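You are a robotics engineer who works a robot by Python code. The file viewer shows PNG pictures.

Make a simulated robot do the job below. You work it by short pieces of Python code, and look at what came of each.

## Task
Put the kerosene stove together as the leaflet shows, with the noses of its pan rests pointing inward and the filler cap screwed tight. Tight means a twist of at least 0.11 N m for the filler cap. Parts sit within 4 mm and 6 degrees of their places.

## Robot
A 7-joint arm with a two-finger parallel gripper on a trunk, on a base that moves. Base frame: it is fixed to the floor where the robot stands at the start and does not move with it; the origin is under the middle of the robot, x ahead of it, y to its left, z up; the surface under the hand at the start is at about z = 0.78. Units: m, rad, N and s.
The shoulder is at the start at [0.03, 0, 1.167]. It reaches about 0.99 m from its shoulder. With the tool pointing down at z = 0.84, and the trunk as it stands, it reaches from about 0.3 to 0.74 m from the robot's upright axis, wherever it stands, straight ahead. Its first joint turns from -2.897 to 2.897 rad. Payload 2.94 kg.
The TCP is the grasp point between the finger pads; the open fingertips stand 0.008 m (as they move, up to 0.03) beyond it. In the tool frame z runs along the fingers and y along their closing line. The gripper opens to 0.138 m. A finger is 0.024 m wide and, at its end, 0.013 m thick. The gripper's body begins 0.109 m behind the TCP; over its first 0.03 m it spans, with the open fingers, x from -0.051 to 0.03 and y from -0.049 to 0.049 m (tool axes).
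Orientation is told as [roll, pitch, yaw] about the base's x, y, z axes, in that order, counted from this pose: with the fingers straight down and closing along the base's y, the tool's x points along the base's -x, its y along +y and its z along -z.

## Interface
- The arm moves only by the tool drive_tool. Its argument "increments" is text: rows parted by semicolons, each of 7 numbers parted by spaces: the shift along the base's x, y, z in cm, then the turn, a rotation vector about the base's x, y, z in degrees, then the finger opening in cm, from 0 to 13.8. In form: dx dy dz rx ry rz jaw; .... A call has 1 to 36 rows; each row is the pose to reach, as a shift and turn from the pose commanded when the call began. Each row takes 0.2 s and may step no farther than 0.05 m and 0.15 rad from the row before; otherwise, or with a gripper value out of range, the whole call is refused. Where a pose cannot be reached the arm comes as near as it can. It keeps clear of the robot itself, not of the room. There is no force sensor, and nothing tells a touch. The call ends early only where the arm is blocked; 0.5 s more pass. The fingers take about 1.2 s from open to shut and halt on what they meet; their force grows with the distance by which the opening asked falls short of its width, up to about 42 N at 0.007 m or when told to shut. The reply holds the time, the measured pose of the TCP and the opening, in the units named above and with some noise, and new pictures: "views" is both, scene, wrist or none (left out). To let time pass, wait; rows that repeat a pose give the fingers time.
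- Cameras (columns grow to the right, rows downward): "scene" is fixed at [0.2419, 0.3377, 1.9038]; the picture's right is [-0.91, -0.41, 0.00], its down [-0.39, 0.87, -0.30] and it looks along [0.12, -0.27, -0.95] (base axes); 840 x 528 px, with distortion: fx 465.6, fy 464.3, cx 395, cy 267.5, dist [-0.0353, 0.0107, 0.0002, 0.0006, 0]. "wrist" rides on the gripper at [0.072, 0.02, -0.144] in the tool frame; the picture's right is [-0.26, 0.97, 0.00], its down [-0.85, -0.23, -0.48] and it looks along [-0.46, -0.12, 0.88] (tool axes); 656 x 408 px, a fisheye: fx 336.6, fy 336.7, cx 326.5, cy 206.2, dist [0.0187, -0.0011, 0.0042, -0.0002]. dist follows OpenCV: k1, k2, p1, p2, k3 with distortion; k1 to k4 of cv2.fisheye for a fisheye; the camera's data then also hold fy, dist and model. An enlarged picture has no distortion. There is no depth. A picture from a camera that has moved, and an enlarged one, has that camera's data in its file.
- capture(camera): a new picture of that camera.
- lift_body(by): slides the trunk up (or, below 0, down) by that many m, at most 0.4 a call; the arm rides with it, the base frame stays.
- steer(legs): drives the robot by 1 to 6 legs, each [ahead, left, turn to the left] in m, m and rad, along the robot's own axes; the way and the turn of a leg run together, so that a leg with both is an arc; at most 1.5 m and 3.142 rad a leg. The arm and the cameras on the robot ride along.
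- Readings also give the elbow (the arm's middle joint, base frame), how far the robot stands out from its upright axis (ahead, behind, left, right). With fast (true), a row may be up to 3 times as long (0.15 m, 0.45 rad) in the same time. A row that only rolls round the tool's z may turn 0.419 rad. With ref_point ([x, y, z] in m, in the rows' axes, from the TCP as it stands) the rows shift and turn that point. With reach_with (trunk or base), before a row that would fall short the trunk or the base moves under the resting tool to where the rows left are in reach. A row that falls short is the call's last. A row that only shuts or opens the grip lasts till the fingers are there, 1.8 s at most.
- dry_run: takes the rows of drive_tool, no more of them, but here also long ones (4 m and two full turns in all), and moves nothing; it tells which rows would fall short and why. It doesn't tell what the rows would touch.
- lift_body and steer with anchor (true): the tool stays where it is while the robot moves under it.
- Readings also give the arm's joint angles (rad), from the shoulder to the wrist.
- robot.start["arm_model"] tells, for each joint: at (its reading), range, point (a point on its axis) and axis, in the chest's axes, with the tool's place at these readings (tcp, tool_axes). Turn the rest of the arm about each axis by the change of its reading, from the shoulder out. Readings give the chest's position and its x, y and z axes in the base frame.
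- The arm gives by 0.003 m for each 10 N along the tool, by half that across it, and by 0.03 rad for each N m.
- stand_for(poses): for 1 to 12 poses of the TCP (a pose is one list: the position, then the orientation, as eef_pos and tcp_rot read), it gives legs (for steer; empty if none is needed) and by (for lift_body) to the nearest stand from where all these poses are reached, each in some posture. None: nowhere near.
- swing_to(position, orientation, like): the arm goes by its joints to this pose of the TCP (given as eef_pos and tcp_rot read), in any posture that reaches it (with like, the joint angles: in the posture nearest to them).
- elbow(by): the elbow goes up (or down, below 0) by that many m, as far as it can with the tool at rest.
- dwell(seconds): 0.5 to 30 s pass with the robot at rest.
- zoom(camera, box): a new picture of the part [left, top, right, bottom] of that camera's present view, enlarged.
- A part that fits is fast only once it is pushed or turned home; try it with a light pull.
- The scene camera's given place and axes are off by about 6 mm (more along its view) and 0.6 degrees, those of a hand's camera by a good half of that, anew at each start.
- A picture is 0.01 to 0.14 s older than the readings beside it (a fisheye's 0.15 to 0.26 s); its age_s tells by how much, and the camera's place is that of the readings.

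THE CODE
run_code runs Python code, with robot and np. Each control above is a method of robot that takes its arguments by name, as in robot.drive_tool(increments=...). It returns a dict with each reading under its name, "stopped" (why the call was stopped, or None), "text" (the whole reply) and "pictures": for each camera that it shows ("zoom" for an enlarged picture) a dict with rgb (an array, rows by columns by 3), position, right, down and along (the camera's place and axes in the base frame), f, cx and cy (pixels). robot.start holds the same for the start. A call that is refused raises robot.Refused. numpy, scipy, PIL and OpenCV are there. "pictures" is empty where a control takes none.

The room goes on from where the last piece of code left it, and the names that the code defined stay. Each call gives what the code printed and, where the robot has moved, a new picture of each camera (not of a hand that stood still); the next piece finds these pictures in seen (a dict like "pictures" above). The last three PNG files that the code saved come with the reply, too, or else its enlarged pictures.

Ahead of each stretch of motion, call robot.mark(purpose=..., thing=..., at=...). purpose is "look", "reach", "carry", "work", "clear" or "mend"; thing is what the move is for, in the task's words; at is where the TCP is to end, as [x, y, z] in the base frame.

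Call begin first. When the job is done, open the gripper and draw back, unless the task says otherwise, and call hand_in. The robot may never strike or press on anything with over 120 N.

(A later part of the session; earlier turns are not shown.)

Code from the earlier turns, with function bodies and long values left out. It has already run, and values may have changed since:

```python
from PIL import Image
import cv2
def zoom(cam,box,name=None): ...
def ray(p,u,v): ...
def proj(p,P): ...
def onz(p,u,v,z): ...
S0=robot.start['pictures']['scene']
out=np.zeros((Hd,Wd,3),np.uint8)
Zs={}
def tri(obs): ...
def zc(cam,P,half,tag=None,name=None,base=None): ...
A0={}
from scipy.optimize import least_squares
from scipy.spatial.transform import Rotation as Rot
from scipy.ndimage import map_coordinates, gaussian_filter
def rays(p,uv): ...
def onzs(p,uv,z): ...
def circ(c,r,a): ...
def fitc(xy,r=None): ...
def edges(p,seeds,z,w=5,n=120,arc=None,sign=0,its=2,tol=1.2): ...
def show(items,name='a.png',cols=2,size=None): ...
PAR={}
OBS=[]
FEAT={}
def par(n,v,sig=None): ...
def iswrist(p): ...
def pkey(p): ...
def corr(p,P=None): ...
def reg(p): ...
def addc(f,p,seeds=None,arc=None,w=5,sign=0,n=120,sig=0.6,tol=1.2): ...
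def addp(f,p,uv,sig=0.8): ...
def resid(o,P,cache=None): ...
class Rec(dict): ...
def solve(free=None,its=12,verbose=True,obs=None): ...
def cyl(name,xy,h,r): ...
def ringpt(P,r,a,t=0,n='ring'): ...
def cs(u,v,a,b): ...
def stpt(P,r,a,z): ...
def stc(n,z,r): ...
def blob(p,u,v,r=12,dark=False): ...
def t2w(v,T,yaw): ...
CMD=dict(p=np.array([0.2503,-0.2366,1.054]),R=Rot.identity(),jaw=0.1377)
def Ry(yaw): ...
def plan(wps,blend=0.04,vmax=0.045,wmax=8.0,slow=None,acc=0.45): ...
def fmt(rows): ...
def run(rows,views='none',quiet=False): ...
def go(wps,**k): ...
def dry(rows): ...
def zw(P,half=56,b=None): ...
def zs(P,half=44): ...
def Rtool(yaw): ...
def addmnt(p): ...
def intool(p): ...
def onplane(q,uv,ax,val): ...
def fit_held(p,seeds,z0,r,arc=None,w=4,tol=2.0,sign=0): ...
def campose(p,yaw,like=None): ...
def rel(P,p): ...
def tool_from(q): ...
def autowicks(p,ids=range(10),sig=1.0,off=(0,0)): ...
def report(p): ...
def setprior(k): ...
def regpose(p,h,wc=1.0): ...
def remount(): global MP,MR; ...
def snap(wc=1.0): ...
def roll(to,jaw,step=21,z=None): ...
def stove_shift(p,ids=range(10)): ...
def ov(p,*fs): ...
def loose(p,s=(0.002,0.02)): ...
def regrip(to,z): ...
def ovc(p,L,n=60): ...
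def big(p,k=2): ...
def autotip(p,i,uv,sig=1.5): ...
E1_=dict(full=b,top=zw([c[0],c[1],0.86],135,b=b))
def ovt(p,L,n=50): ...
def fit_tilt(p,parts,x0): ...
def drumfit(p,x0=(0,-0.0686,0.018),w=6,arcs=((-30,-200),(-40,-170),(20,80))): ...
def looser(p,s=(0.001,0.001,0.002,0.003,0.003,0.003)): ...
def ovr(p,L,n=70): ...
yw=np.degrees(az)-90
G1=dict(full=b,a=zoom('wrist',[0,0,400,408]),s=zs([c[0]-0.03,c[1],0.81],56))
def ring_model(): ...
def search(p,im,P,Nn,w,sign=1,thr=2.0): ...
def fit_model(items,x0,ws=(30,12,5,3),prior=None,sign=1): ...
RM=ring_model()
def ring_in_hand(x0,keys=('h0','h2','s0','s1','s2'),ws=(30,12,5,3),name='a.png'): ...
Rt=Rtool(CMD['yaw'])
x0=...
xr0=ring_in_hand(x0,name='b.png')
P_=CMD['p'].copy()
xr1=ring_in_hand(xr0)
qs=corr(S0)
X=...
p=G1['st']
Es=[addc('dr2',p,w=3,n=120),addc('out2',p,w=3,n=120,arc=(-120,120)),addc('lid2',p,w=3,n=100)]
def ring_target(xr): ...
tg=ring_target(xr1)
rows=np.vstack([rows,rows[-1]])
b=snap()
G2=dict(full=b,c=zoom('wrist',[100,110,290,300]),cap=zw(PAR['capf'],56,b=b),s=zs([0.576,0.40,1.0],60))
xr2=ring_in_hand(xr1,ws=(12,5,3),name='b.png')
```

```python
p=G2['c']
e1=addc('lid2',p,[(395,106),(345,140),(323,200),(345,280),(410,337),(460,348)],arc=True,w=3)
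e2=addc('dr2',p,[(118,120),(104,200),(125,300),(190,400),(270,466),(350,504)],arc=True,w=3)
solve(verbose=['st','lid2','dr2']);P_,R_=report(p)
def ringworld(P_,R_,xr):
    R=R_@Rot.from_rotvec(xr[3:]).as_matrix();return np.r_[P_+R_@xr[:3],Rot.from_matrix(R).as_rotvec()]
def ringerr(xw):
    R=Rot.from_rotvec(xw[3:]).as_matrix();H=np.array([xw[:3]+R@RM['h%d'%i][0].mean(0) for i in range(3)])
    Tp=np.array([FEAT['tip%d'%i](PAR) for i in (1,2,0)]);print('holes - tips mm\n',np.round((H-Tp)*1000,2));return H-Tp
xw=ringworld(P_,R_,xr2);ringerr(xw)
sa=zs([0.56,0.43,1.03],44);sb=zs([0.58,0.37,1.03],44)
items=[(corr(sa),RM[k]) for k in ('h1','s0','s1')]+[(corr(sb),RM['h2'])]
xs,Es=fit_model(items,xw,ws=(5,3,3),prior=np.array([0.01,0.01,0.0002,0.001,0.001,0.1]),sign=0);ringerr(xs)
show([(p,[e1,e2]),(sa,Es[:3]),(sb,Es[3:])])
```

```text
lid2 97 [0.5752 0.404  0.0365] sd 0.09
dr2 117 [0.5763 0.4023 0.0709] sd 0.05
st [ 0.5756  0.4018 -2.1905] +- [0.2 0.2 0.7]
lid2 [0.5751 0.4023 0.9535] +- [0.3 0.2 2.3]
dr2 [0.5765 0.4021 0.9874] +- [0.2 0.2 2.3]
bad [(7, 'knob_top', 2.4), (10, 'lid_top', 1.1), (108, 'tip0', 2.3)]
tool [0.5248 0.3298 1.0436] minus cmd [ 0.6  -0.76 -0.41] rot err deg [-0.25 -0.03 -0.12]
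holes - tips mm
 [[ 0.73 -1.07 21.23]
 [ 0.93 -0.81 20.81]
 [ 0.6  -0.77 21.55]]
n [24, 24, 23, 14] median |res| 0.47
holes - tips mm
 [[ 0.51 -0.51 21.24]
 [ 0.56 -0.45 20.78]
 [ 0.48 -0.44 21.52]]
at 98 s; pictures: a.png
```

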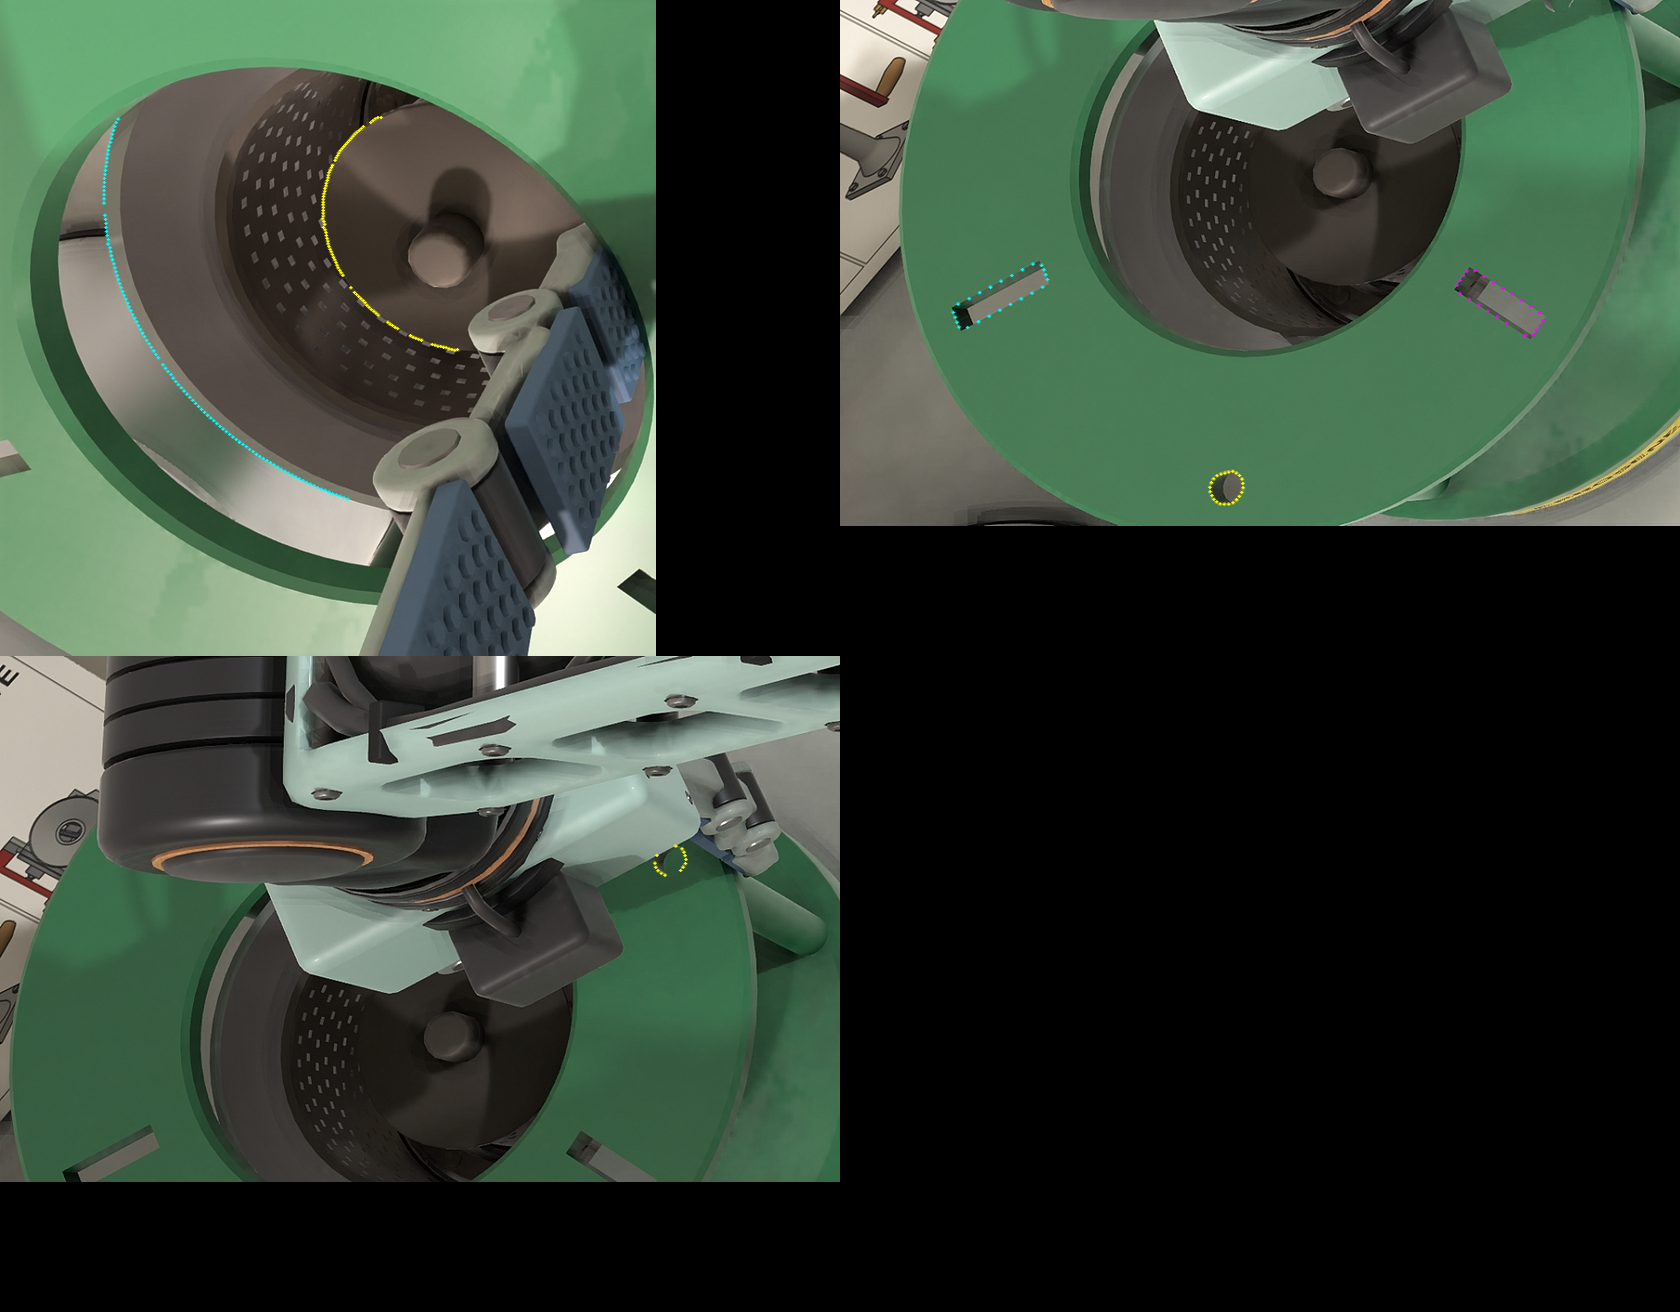

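```python
x,y=CMD['p'][:2]+[-0.0006,0.0006];yw=CMD['yaw']+0.03
robot.mark(purpose='carry',thing='top ring',at=[x,y,1.014])
go([(x,y,1.038,yw,0.04),(x,y,1.0138,yw,0.04)],vmax=0.006,blend=0.003)
b=snap(0.2);looser(b);G3=dict(full=b,c=zoom('wrist',[100,110,290,300]),s=zs([0.576,0.40,1.0],60))
xr3=ring_in_hand(xr2,ws=(12,5,3),name='b.png')
show([ov(G3['c'],'dr2','out2','lid2'),ov(G3['s'],'tip0','tip1','tip2')])
```

```text
n 8 t 99.6 eef [0.5233, 0.3325, 1.0155] err [-0.3  1.3  1.7] rot [  0.     0.17 143.93] w 0.0561 q [-0.422, 0.469, 0.086, 1.759, -0.052, 0.915, -1.984] chest z 1.168
n [19, 17, 18, 24, 20] median |res| 0.32
centre [ 0.0002 -0.0878  0.012 ] normal [ 0.0029 -0.0003 -1.    ] holes [array([ 0.0865, -0.1382,  0.0123]), array([-0.0867, -0.1373,  0.0118]), array([0.0007, 0.0122, 0.012 ])]
at 100 s; pictures: scene, wrist, b.png, a.png
```

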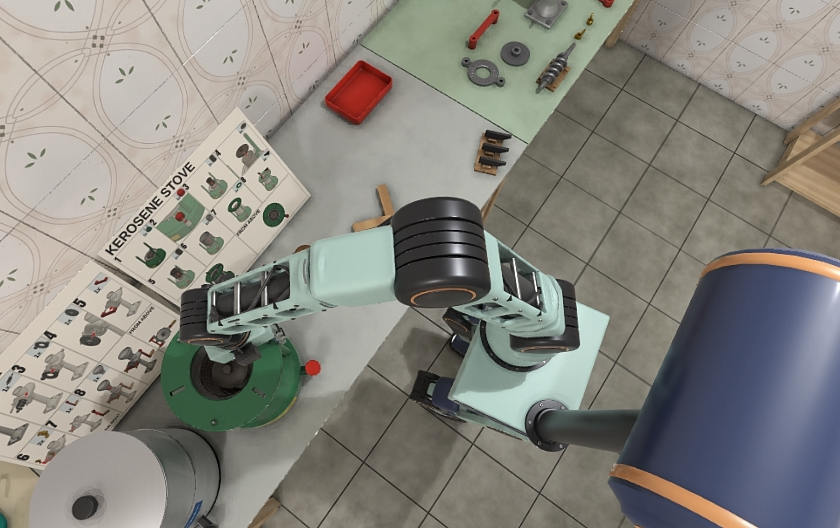

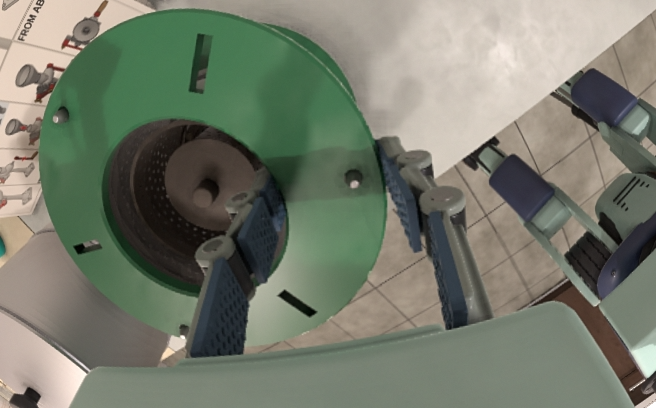

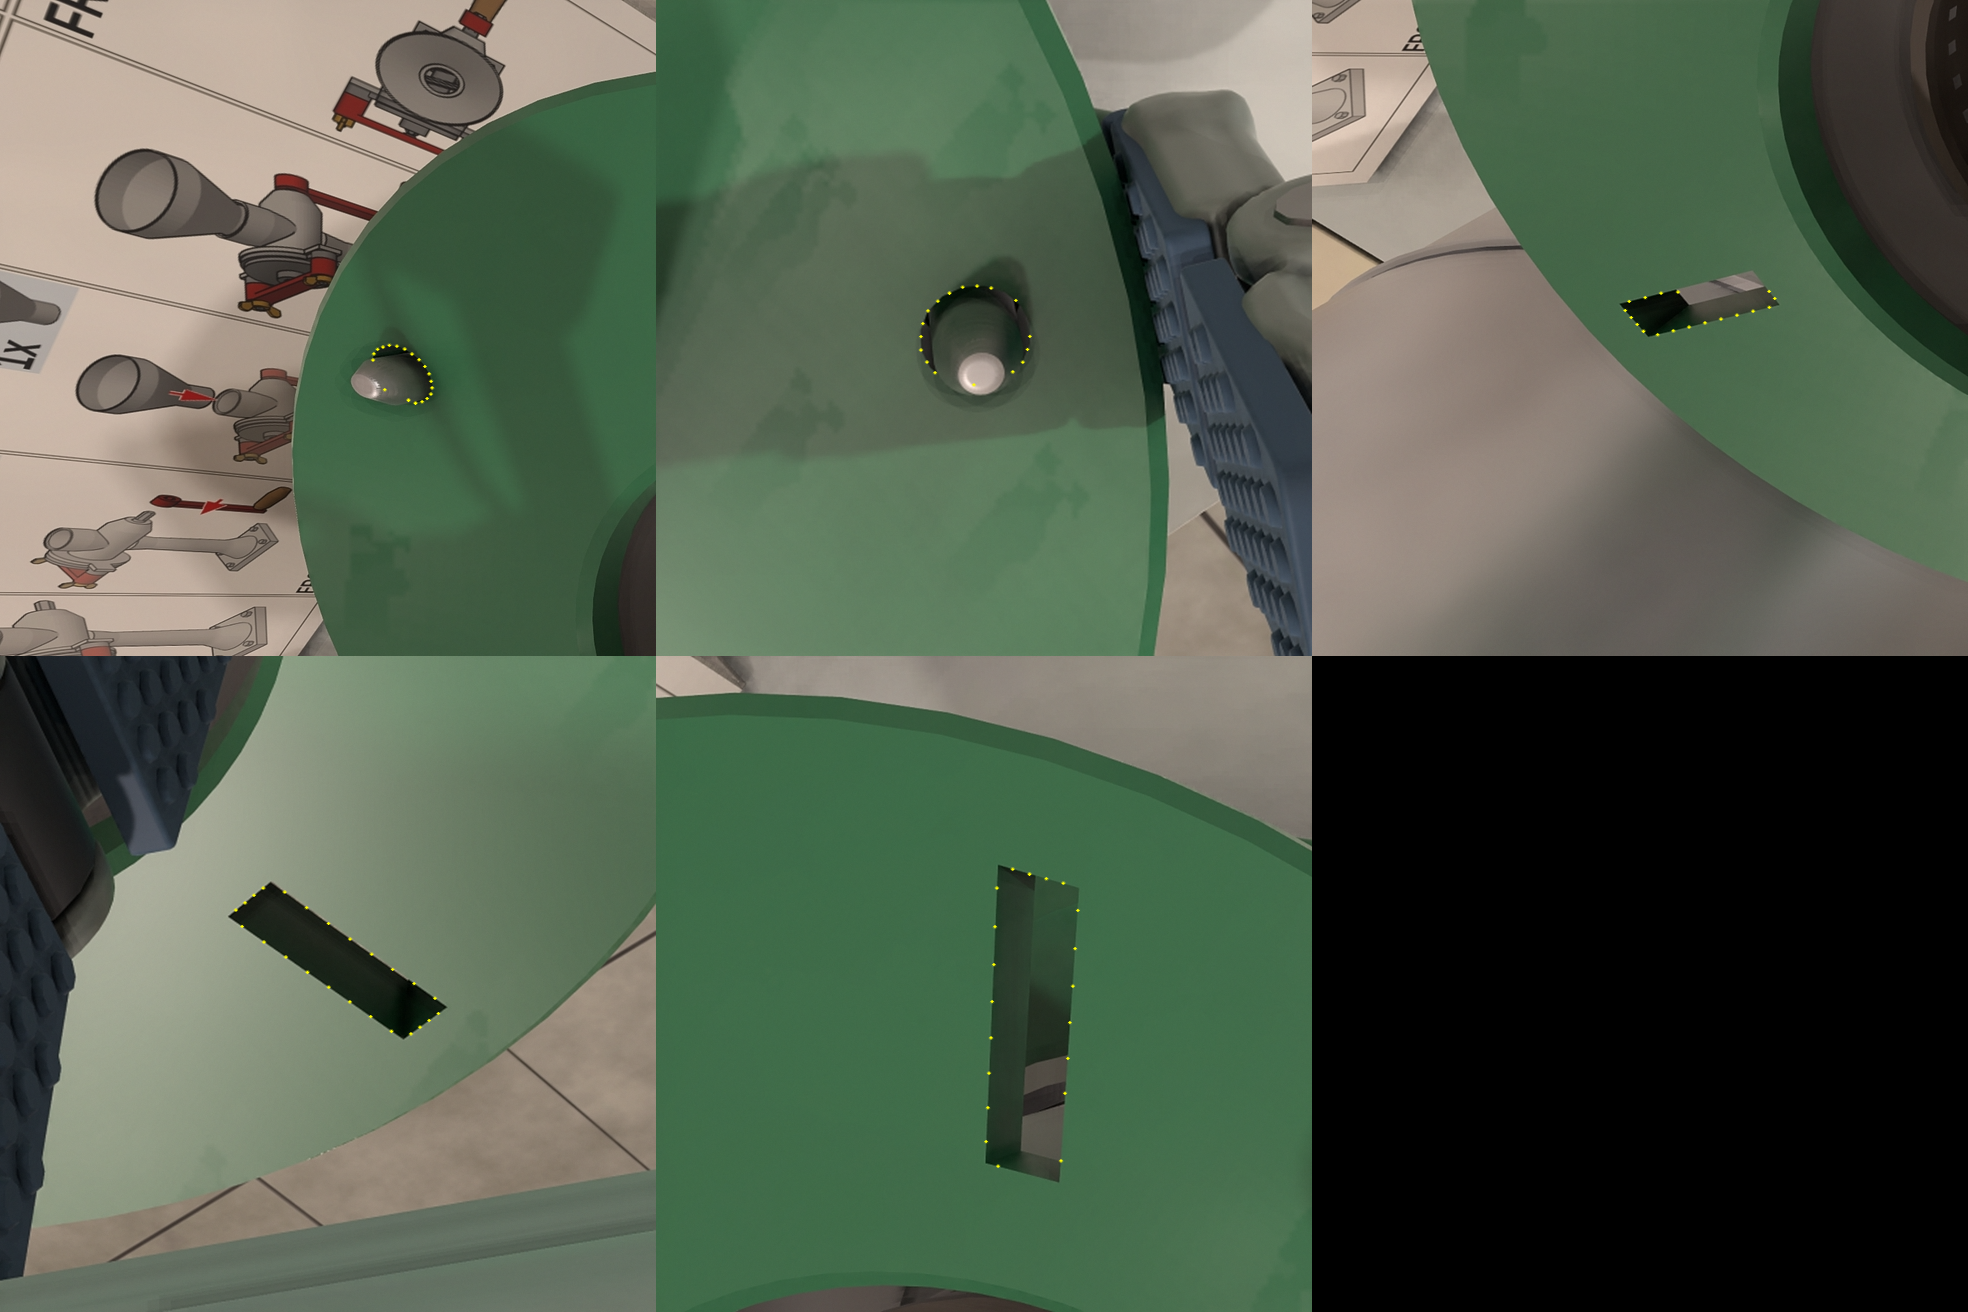

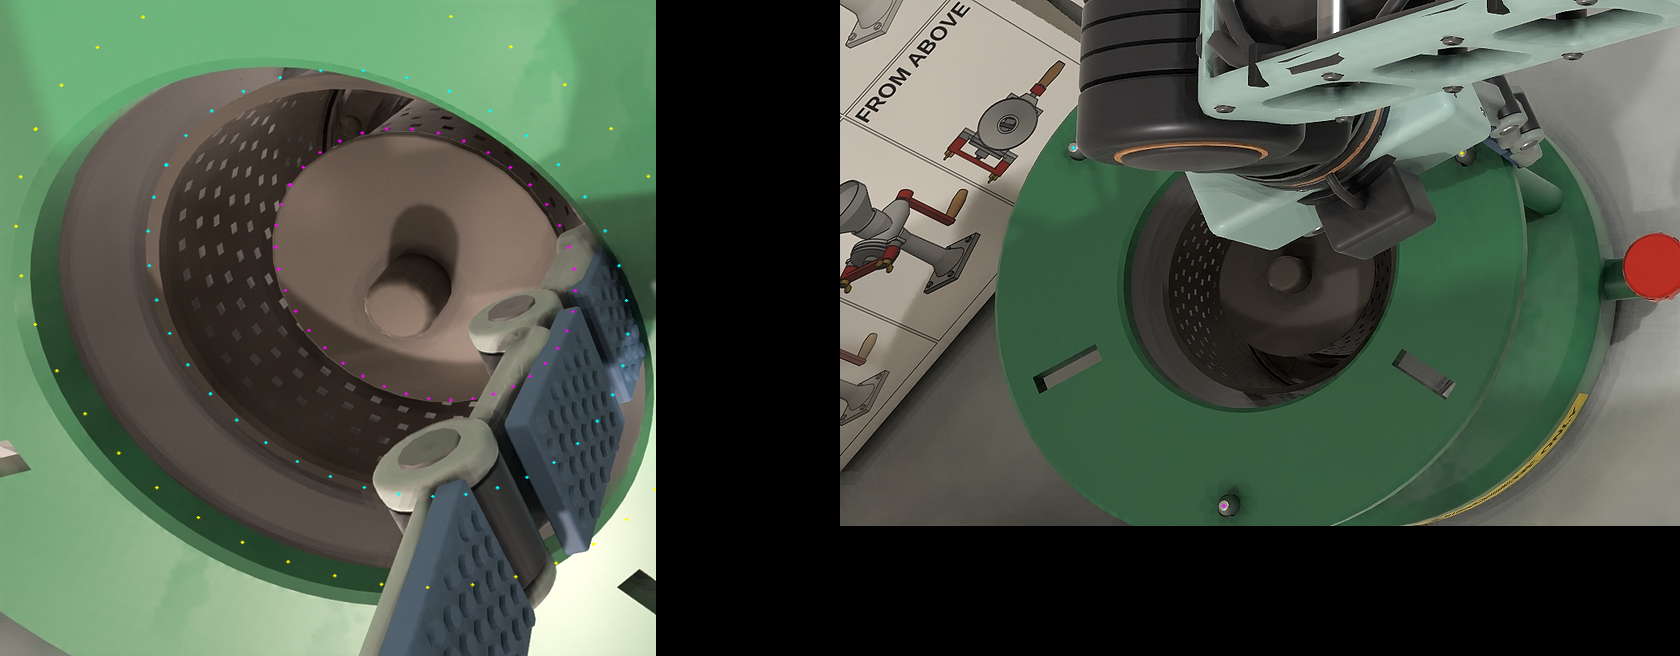

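```python
H0=dict(rests=zs([0.275,-0.365,0.80]))
def crop(p,box,k=2):
    q=dict(p);l,t,r,bm=box;q['rgb']=p['rgb'][t:bm,l:r].copy();q['cx']=p['cx']-l;q['cy']=p['cy']-t;return big(q,k)
def bright(p,g=0.6):
    q=dict(p);q['rgb']=(255*(p['rgb']/255.)**g).astype(np.uint8);return q
RS=crop(H0['rests'],(270,70,550,380),3)
show([(bright(RS),[])],'a.png');RW=big(Zs['wrests'],2);RW=crop(Zs['wrests'],(40,190,460,510),3);show([(bright(RW),[])],'b.png')
RE=big(E1_['rest'],2);show([(bright(RE),[])],'c.png')
```

```text
at 100 s; pictures: a.png, b.png, c.png
```

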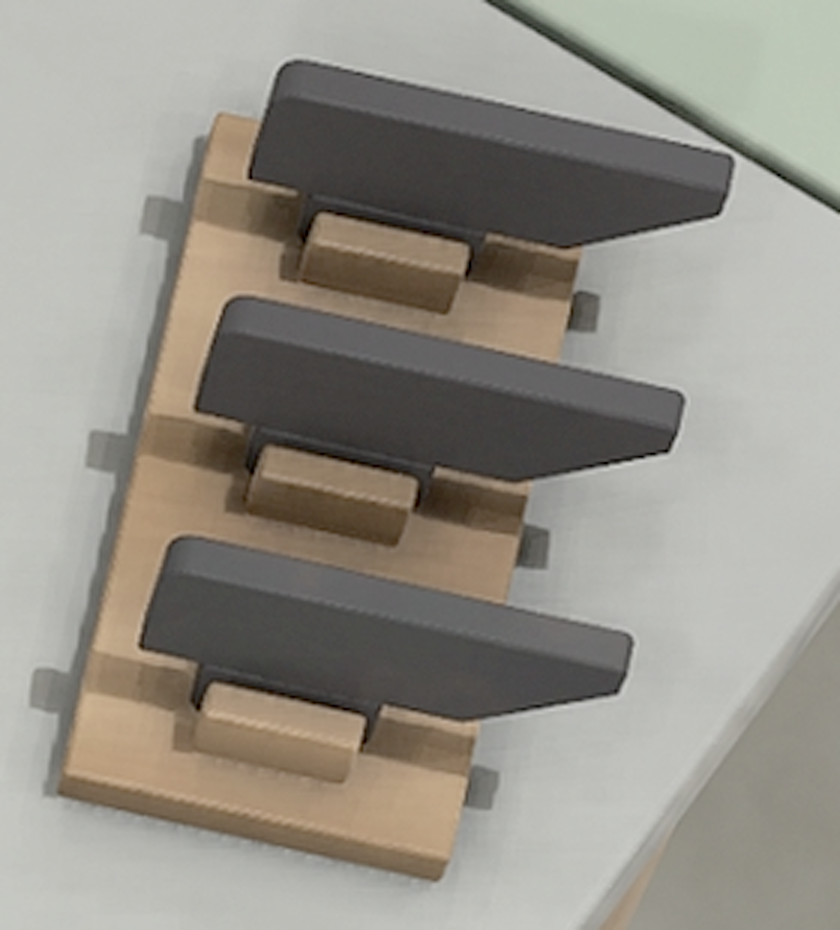

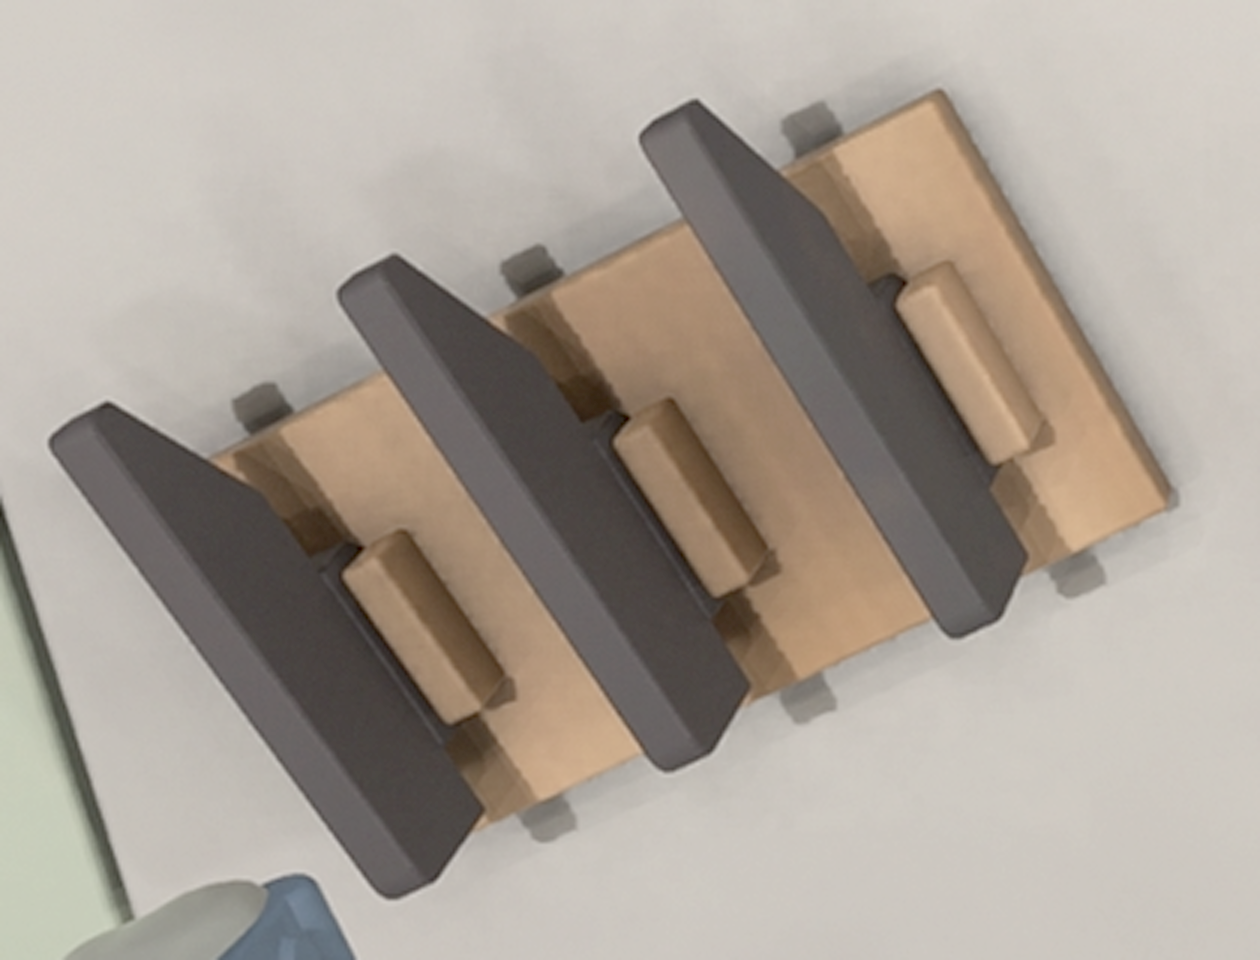

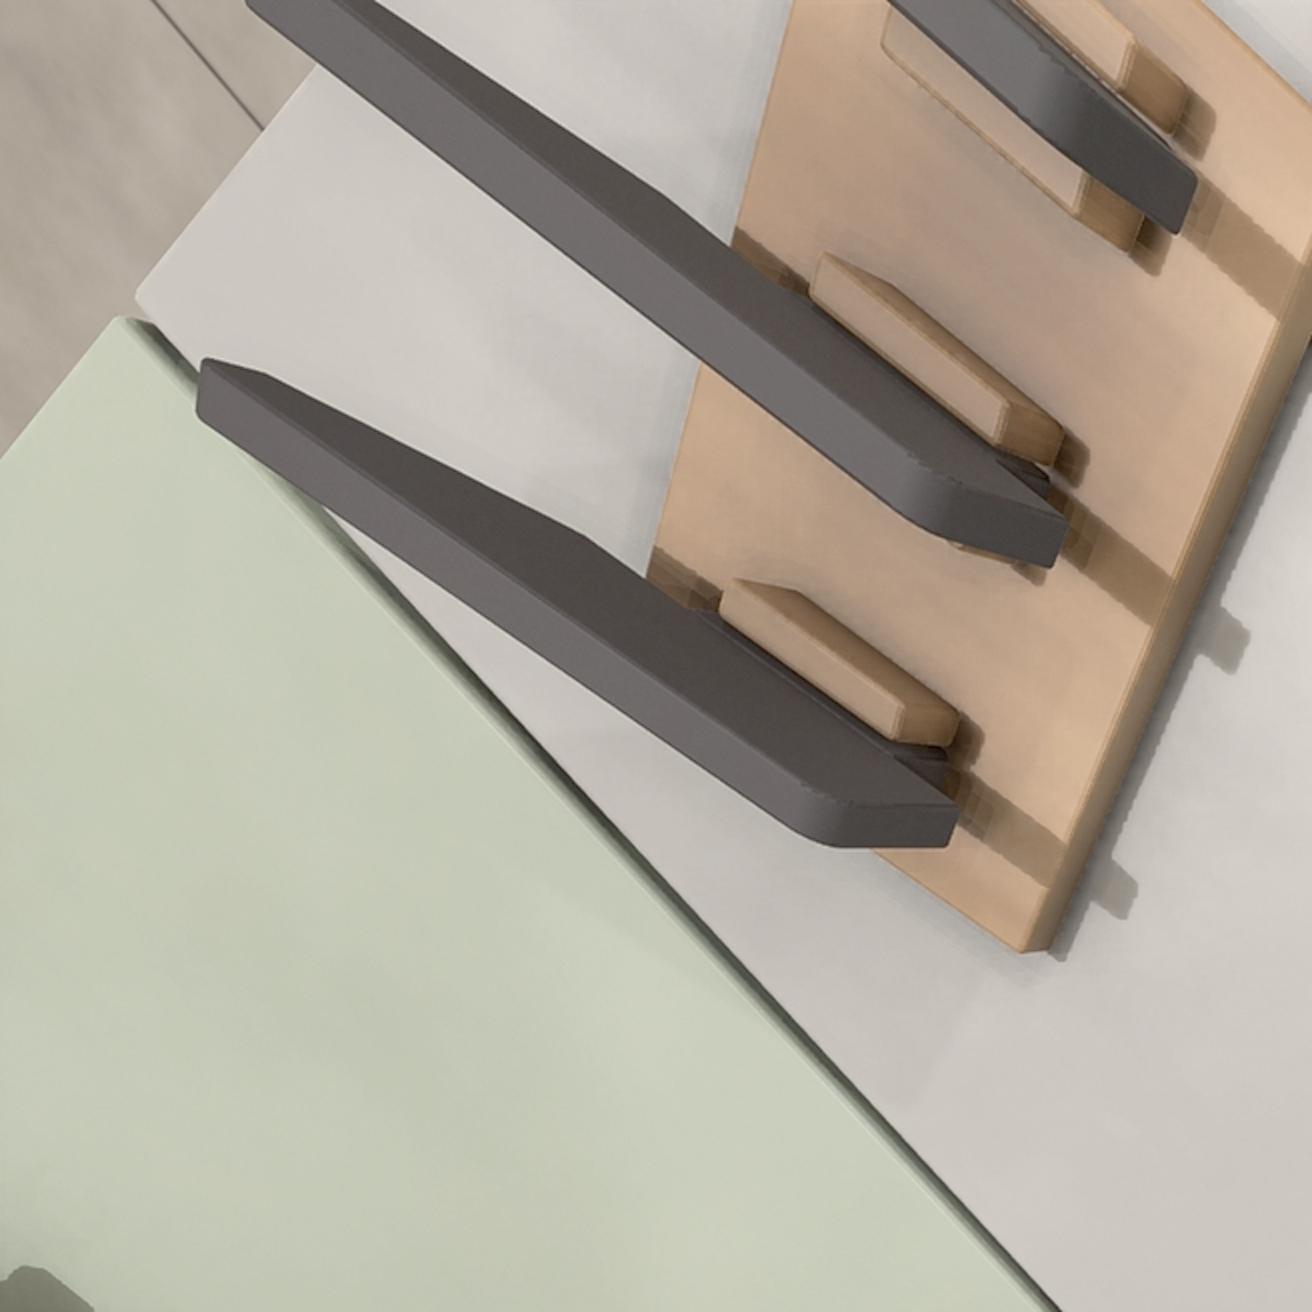

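```python
_resid0=resid
def resid(o,P,cache=None):
    if o['t']=='l':
        q=corr(o['p'],P);A,B_=proj(q,np.array(FEAT[o['f']](P)));T=(B_-A)/np.linalg.norm(B_-A);d=o['E']-A
        return d[:,0]*T[1]-d[:,1]*T[0]
    return _resid0(o,P,cache)
def addl(f,p,E,sig=1.5): reg(p);OBS.append(dict(t='l',f=f,p=p,E=np.array(E,float),sig=sig))
print(tri([(corr(RS),251,178),(corr(RW),484,810),(corr(RE),958,806)]),tri([(corr(RS),718,214),(corr(RW),108,403),(corr(RE),265,372)]))
par('rg',[0.022,0.048,0.024,0.026,0.017,0.0133,0.003],[0.01]*6+[0.001])   # back, nose, taper start, height, nose low, tab half, half thickness
par('rz',0.80)
def rpt(P,i,u,v,zz):
    c=P['r%d'%i];return np.r_[c[0]+u*np.cos(c[2])-v*np.sin(c[2]),c[1]+u*np.sin(c[2])+v*np.cos(c[2]),P['rz'][0]+zz]
for i,xy in ((1,(0.29,-0.335)),(2,(0.27,-0.365)),(3,(0.25,-0.395))):
    par('r%d'%i,[*xy,np.radians(-145)])
    g=lambda P:P['rg']
    FEAT['r%dbb'%i]=lambda P,i=i:rpt(P,i,-g(P)[0],-g(P)[6],0)
    FEAT['r%dbo'%i]=lambda P,i=i:rpt(P,i,-g(P)[0],g(P)[6],0)
    FEAT['r%dnl'%i]=lambda P,i=i:rpt(P,i,g(P)[1],-g(P)[6],g(P)[4])
    FEAT['r%dts'%i]=lambda P,i=i:rpt(P,i,g(P)[2],-g(P)[6],0)
    FEAT['r%dtf'%i]=lambda P,i=i:rpt(P,i,g(P)[5],-g(P)[6],0)
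    FEAT['r%dtb'%i]=lambda P,i=i:rpt(P,i,-g(P)[5],-g(P)[6],0)
    FEAT['r%dLf'%i]=lambda P,i=i:[rpt(P,i,-0.02,g(P)[6],g(P)[3]),rpt(P,i,0.04,g(P)[6],g(P)[3])]
    FEAT['r%dLn'%i]=lambda P,i=i:[rpt(P,i,-0.02,-g(P)[6],g(P)[3]),rpt(P,i,0.04,-g(P)[6],g(P)[3])]
for k in list(FEAT):
    pass
def g(P): return P['rg']
gR=g
for p,D in ((RS,{3:dict(bb=(251,178),nl=(718,214),ts=(570,247),tb=(300,193),tf=(485,233)),2:dict(bb=(197,410),nl=(668,451),ts=(520,481),tb=(247,425),tf=(433,467)),1:dict(bb=(141,647),nl=(618,693),ts=(468,720),tb=(193,663),tf=(380,706))}),
            (RW,{1:dict(bb=(1027,558),nl=(697,101),ts=(826,215),tf=(872,287),tb=(993,484)),2:dict(bb=(750,686),nl=(396,255),ts=(536,352),tf=(592,425),tb=(710,617)),3:dict(bb=(484,810),nl=(108,403),ts=(264,493),tf=(320,568),tb=(443,745))}),
            (RE,{3:dict(bb=(958,806),bo=(947,846),nl=(265,372),ts=(585,537),tf=(692,608),tb=(893,755)),2:dict(bb=(1067,521),bo=(1052,567),ts=(668,196),tb=(997,458)),1:dict(bb=(1196,181),bo=(1178,233))})):
    for i,d_ in D.items():
        for k,uv in d_.items(): addp('r%d%s'%(i,k),p,uv,3.0)
addl('r3Lf',RS,[(320,63),(720,150)],2);addl('r2Lf',RS,[(260,297),(672,389)],2);addl('r1Lf',RS,[(205,537),(620,630)],2)
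addl('r3Lf',RW,[(60,462),(375,882)],2);addl('r2Lf',RW,[(348,312),(650,757)],2);addl('r1Lf',RW,[(648,156),(938,621)],2)
addl('r3Lf',RE,[(210,425),(800,832)],2);addl('r2Lf',RE,[(258,17),(900,512)],2)
solve(verbose=['rg','rz','r1','r2','r3','st','w_r','w_t'])
def rest_outline(g_,side):
    a,b_,c,h,hn,t,w=g_;pts=[(-a,0),(-a,h),(b_,h),(b_,hn),(c,0),(t,0),(t,-0.012),(-t,-0.012),(-t,0),(-a,0)]
    return np.array([[u0+(u1-u0)*s,side*w,z0+(z1-z0)*s] for (u0,z0),(u1,z1) in zip(pts[:-1],pts[1:]) for s in np.linspace(0,1,8,endpoint=False)])
def ovrest(p):
    q=corr(p);return (bright(p),[proj(q,[rpt(PAR,i,*x) for i in (1,2,3) for x in rest_outline(PAR['rg'],s)]) for s in (-1,1)])
show([ovrest(RS),ovrest(RW)],'a.png');show([ovrest(RE)],'b.png')
```

```text
(array([ 0.328 , -0.419 ,  0.8009]), [np.float64(0.1), np.float64(0.1), np.float64(0.1)]) (array([ 0.2603, -0.4319,  0.8172]), [np.float64(0.1), np.float64(0.2), np.float64(0.1)])
w_r [ 0.0008 -0.012  -0.0072] +- [0.5 0.5 0.6]
w_t [-0.0002  0.0025 -0.0001] +- [0.2 1.1 2. ]
st [ 0.5756  0.4018 -2.1906] +- [0.2 0.2 0.7]
rg [0.0234 0.0456 0.026  0.0234 0.0172 0.0138 0.0032] +- [0.2 0.2 0.2 0.4 0.3 0.1 0.1]
rz [0.7999] +- [2.3]
r1 [ 0.2901 -0.344  -2.955 ] +- [0.4 0.4 3.3]
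r2 [ 0.2977 -0.3853 -2.9534] +- [0.4 0.4 2.9]
r3 [ 0.3056 -0.4265 -2.9518] +- [0.4 0.4 3. ]
bad [(7, 'knob_top', 2.3), (10, 'lid_top', 1.1), (108, 'tip0', 2.3), (174, 'r3tb', 7.3), (179, 'r2tb', 7.4), (184, 'r1tb', 6.5), (189, 'r1tf', 8.2), (194, 'r2tf', 8.6)]
at 100 s; pictures: b.png
```

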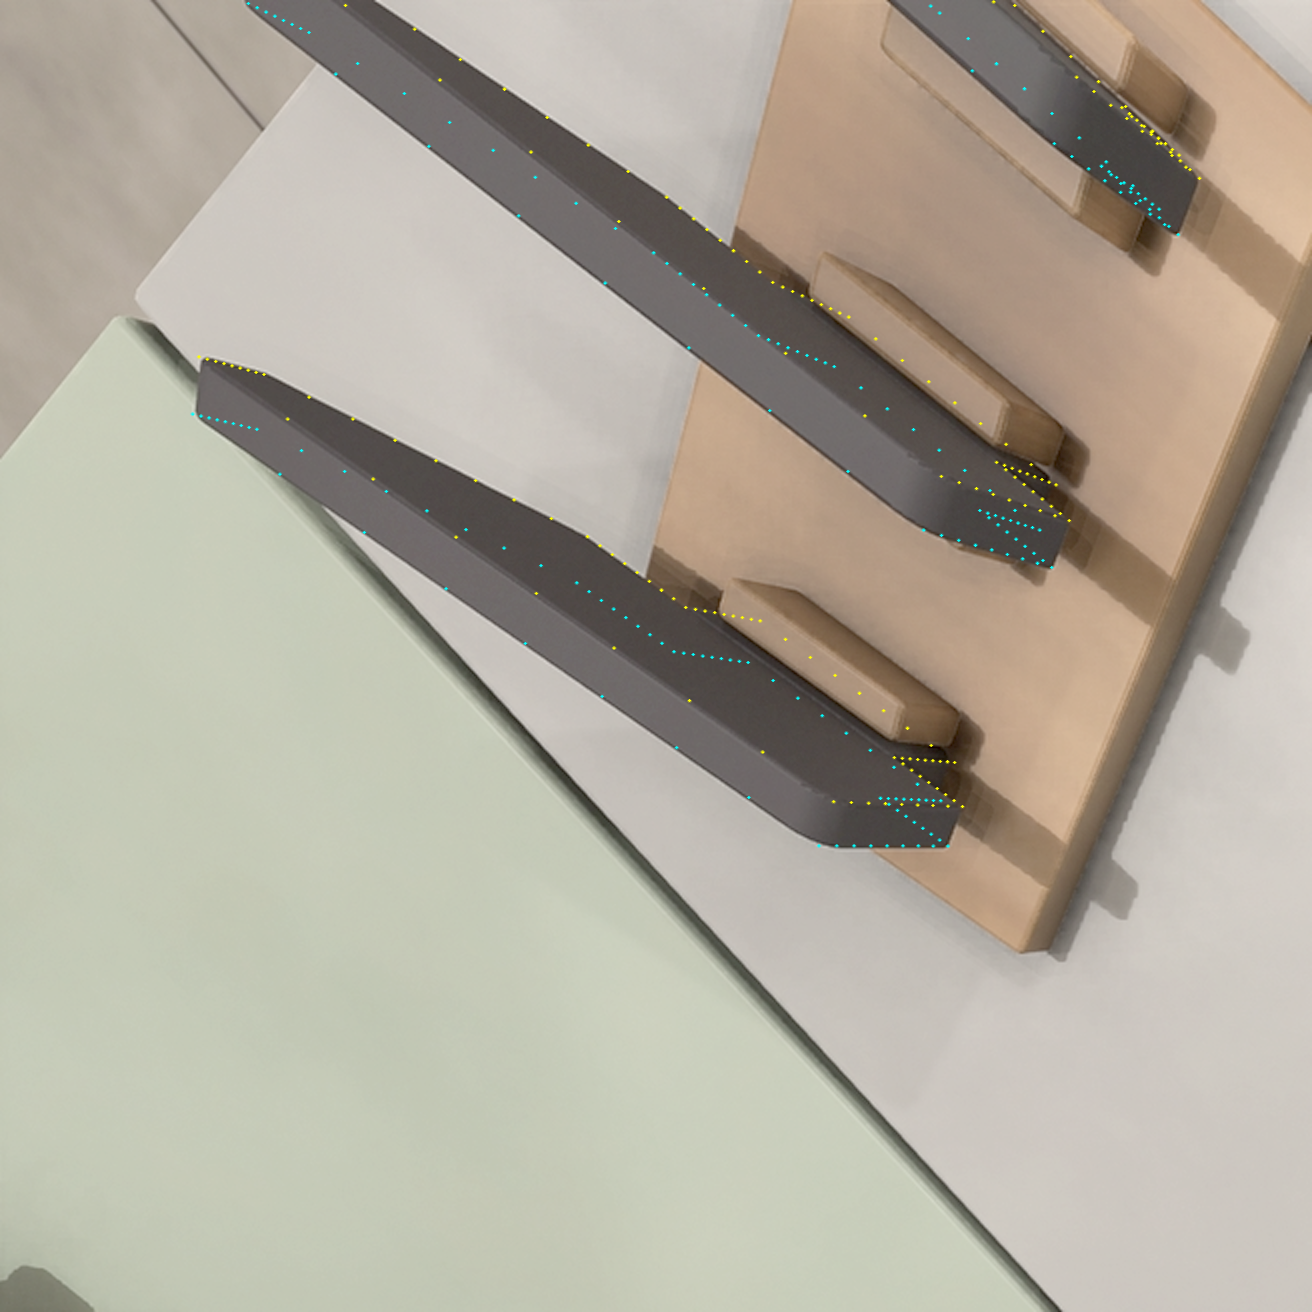

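```python
show([ovrest(crop(H0['rests'],(300,140,520,340),5))],'a.png');show([ovrest(crop(A0['wrests'],(260,180,560,500),4))],'b.png')
lf=out[600:760,2150:2400];Image.fromarray(cv2.resize(lf,None,fx=4,fy=4,interpolation=cv2.INTER_CUBIC)).save('c.png')
```

```text
at 100 s; pictures: a.png, b.png, c.png
```

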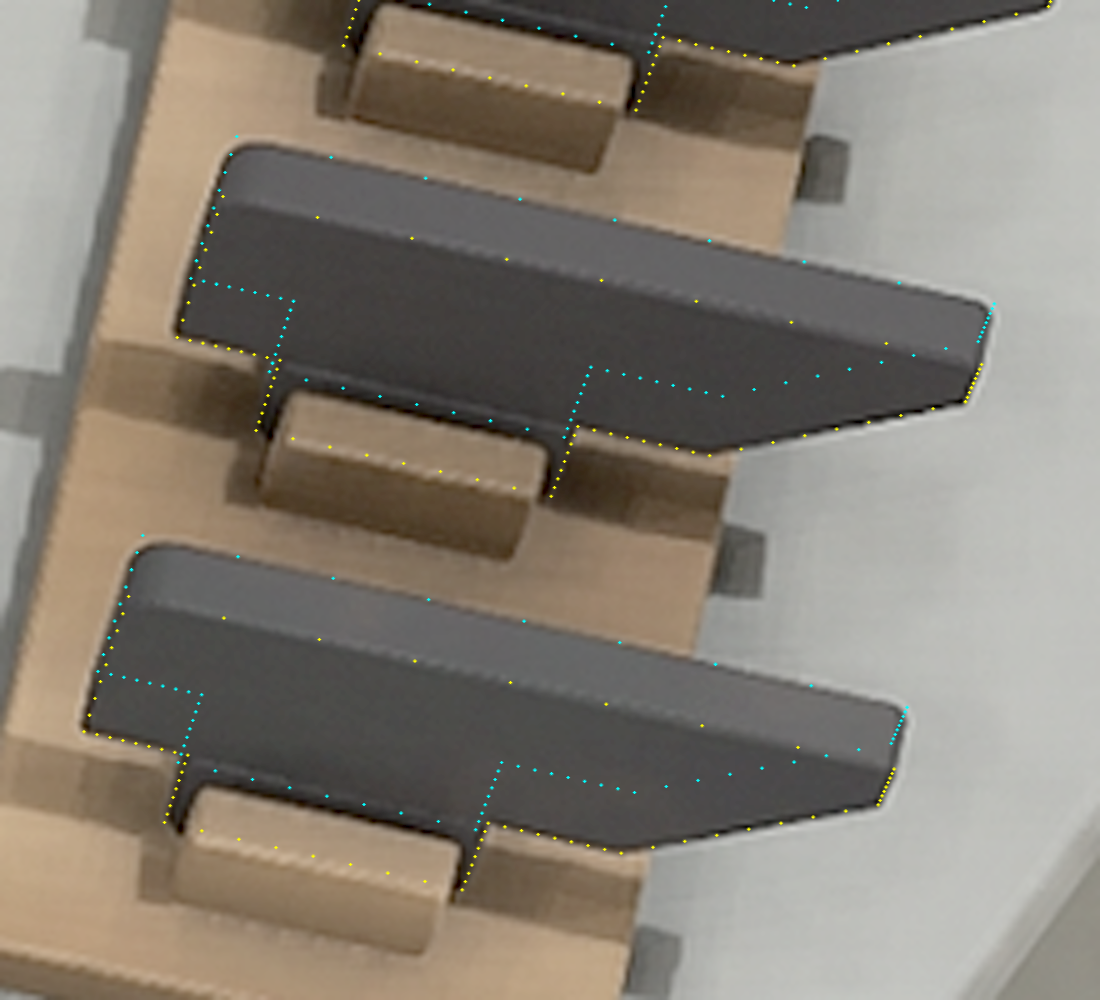

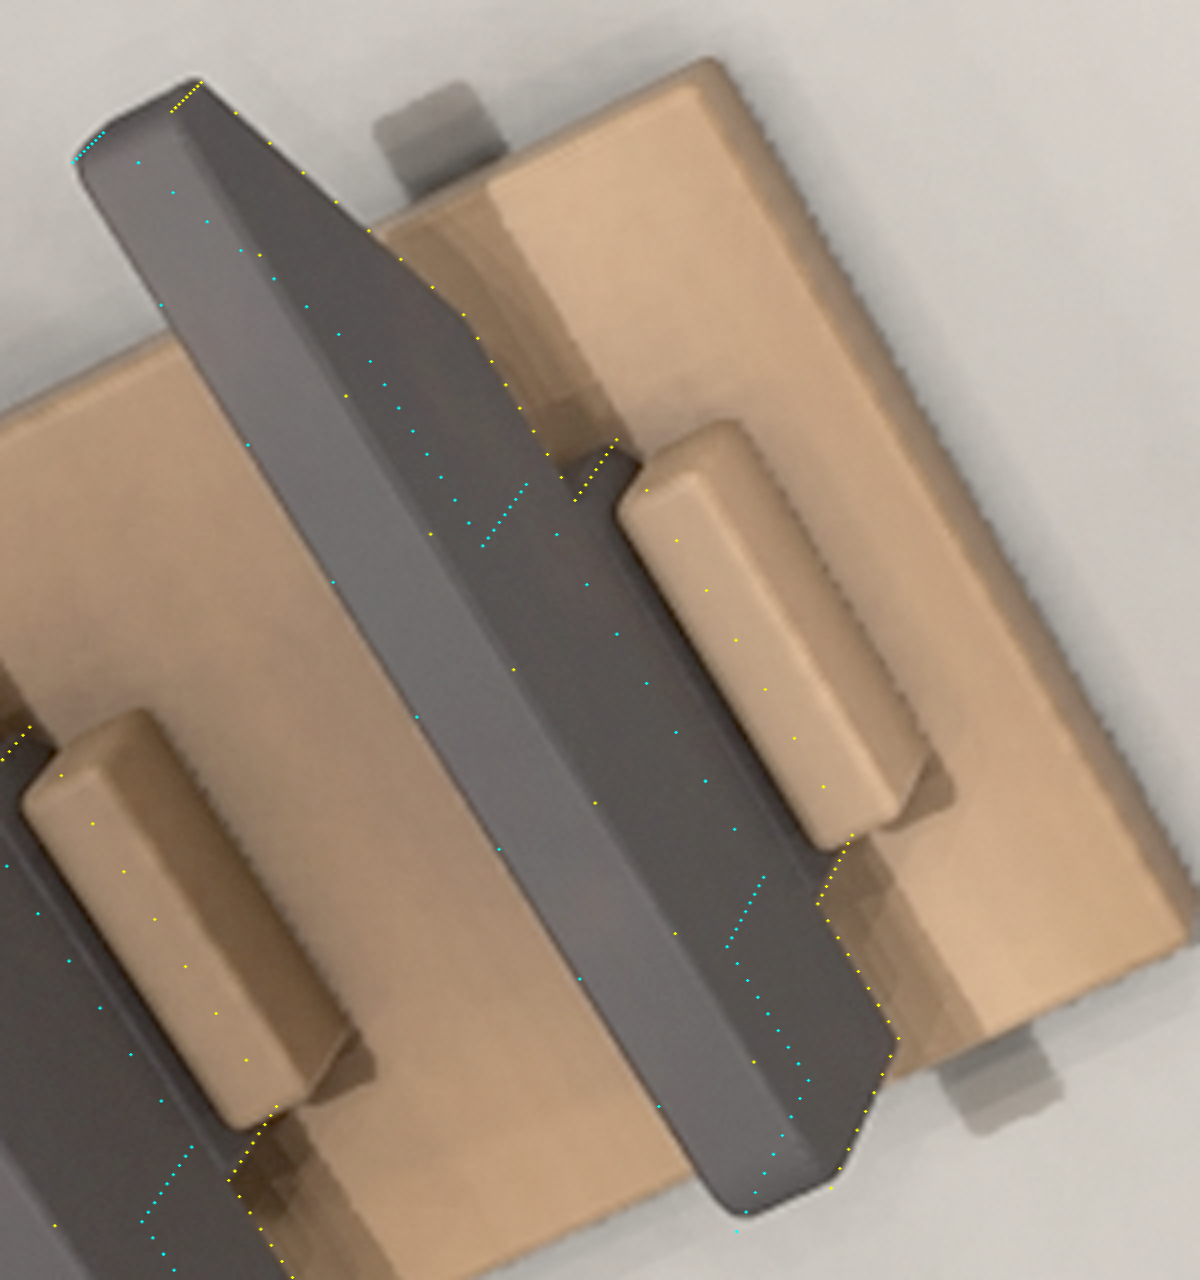

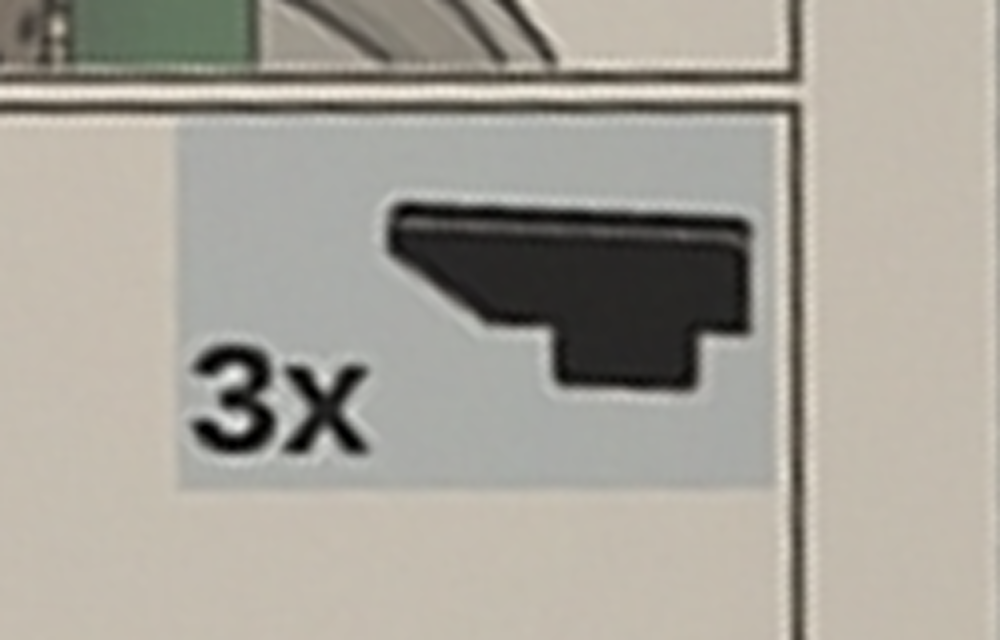

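```python
OBS[:]=[o for o in OBS if not (o['f'].endswith('tb') or o['f'].endswith('tf')) or o['p'] is RE]
for i in (1,2,3):
    addp('r%dtb'%i,RS,{3:(303,193),2:(250,425),1:(196,663)}[i],4.0);addp('r%dtf'%i,RS,{3:(485,233),2:(433,467),1:(380,706)}[i],3.0)
solve(verbose=['rg','rz','r1','r2','r3'])
P_=CMD['p'].copy();yw=CMD['yaw']
robot.mark(purpose='clear',thing='top ring',at=[P_[0],P_[1],1.07])
run([[*P_,yw,0.072]])
b=snap();G4=dict(full=b);xr4=ring_in_hand(xr3,ws=(12,5,3),name='b.png')
c=PAR['r1'];y1=np.degrees(c[2])+180
robot.mark(purpose='reach',thing='pan rest',at=[c[0],c[1],0.833])
rows=plan([(P_[0],P_[1],1.075,yw,0.072),(0.45,0.12,1.06,yw-35,0.05),(c[0],c[1],0.93,y1,0.022),(c[0],c[1],0.868,y1,0.020)],blend=[0.025,0.08,0.05],slow=(0.006,0.005))
print(rows[:5]);dry(rows);run(rows)
b=snap();J1=dict(full=b,r=zw([c[0]-0.01,c[1]-0.002,0.81],75,b=b),all=zw([0.29,-0.385,0.81],130,b=b),s=zs([0.576,0.40,1.0],60))
show([ovrest(J1['r']),ovrest(J1['all']),ov(J1['s'],'tip0','tip1','tip2')])
```

```text
rg [0.023  0.0461 0.0264 0.0232 0.0168 0.0136 0.0032] +- [0.2 0.2 0.2 0.5 0.3 0.1 0.1]
rz [0.8004] +- [2.3]
r1 [ 0.2906 -0.3439 -2.9562] +- [0.4 0.4 3.4]
r2 [ 0.2982 -0.3851 -2.9532] +- [0.4 0.4 2.9]
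r3 [ 0.306  -0.4262 -2.9511] +- [0.4 0.4 3.1]
bad [(7, 'knob_top', 2.3), (10, 'lid_top', 1.1), (108, 'tip0', 2.3)]
n 1 t 100.2 eef [0.5238, 0.3318, 1.0132] err [ 0.2  0.6 -0.6] rot [  0.     0.17 144.04] w 0.0722 q [-0.422, 0.473, 0.086, 1.759, -0.052, 0.911, -1.983] chest z 1.1679
n [20, 16, 19, 24, 21] median |res| 0.46
centre [ 0.0001 -0.0874  0.0097] normal [ 0.0034  0.0016 -1.    ] holes [array([ 0.0864, -0.1378,  0.0099]), array([-0.0867, -0.1369,  0.0094]), array([0.0006, 0.0126, 0.0099])]
[[  0.5236   0.3312   1.0241 144.256    0.072 ]
 [  0.5236   0.331    1.0537 144.2303   0.072 ]
 [  0.513    0.3007   1.0728 139.2048   0.0688]
 [  0.4986   0.2593   1.0699 132.3364   0.0645]
 [  0.4841   0.2178   1.0669 125.468    0.0602]]
every row is in reach
n 23 t 105.1 eef [0.2903, -0.3418, 0.8678] err [-0.3  2.1 -0.2] rot [ 0.   -0.23 10.43] w 0.02 q [0.759, 0.801, -0.506, 1.829, 0.602, 0.67, -1.806] chest z 1.1676
at 105 s; pictures: scene, wrist, b.png, a.png
```

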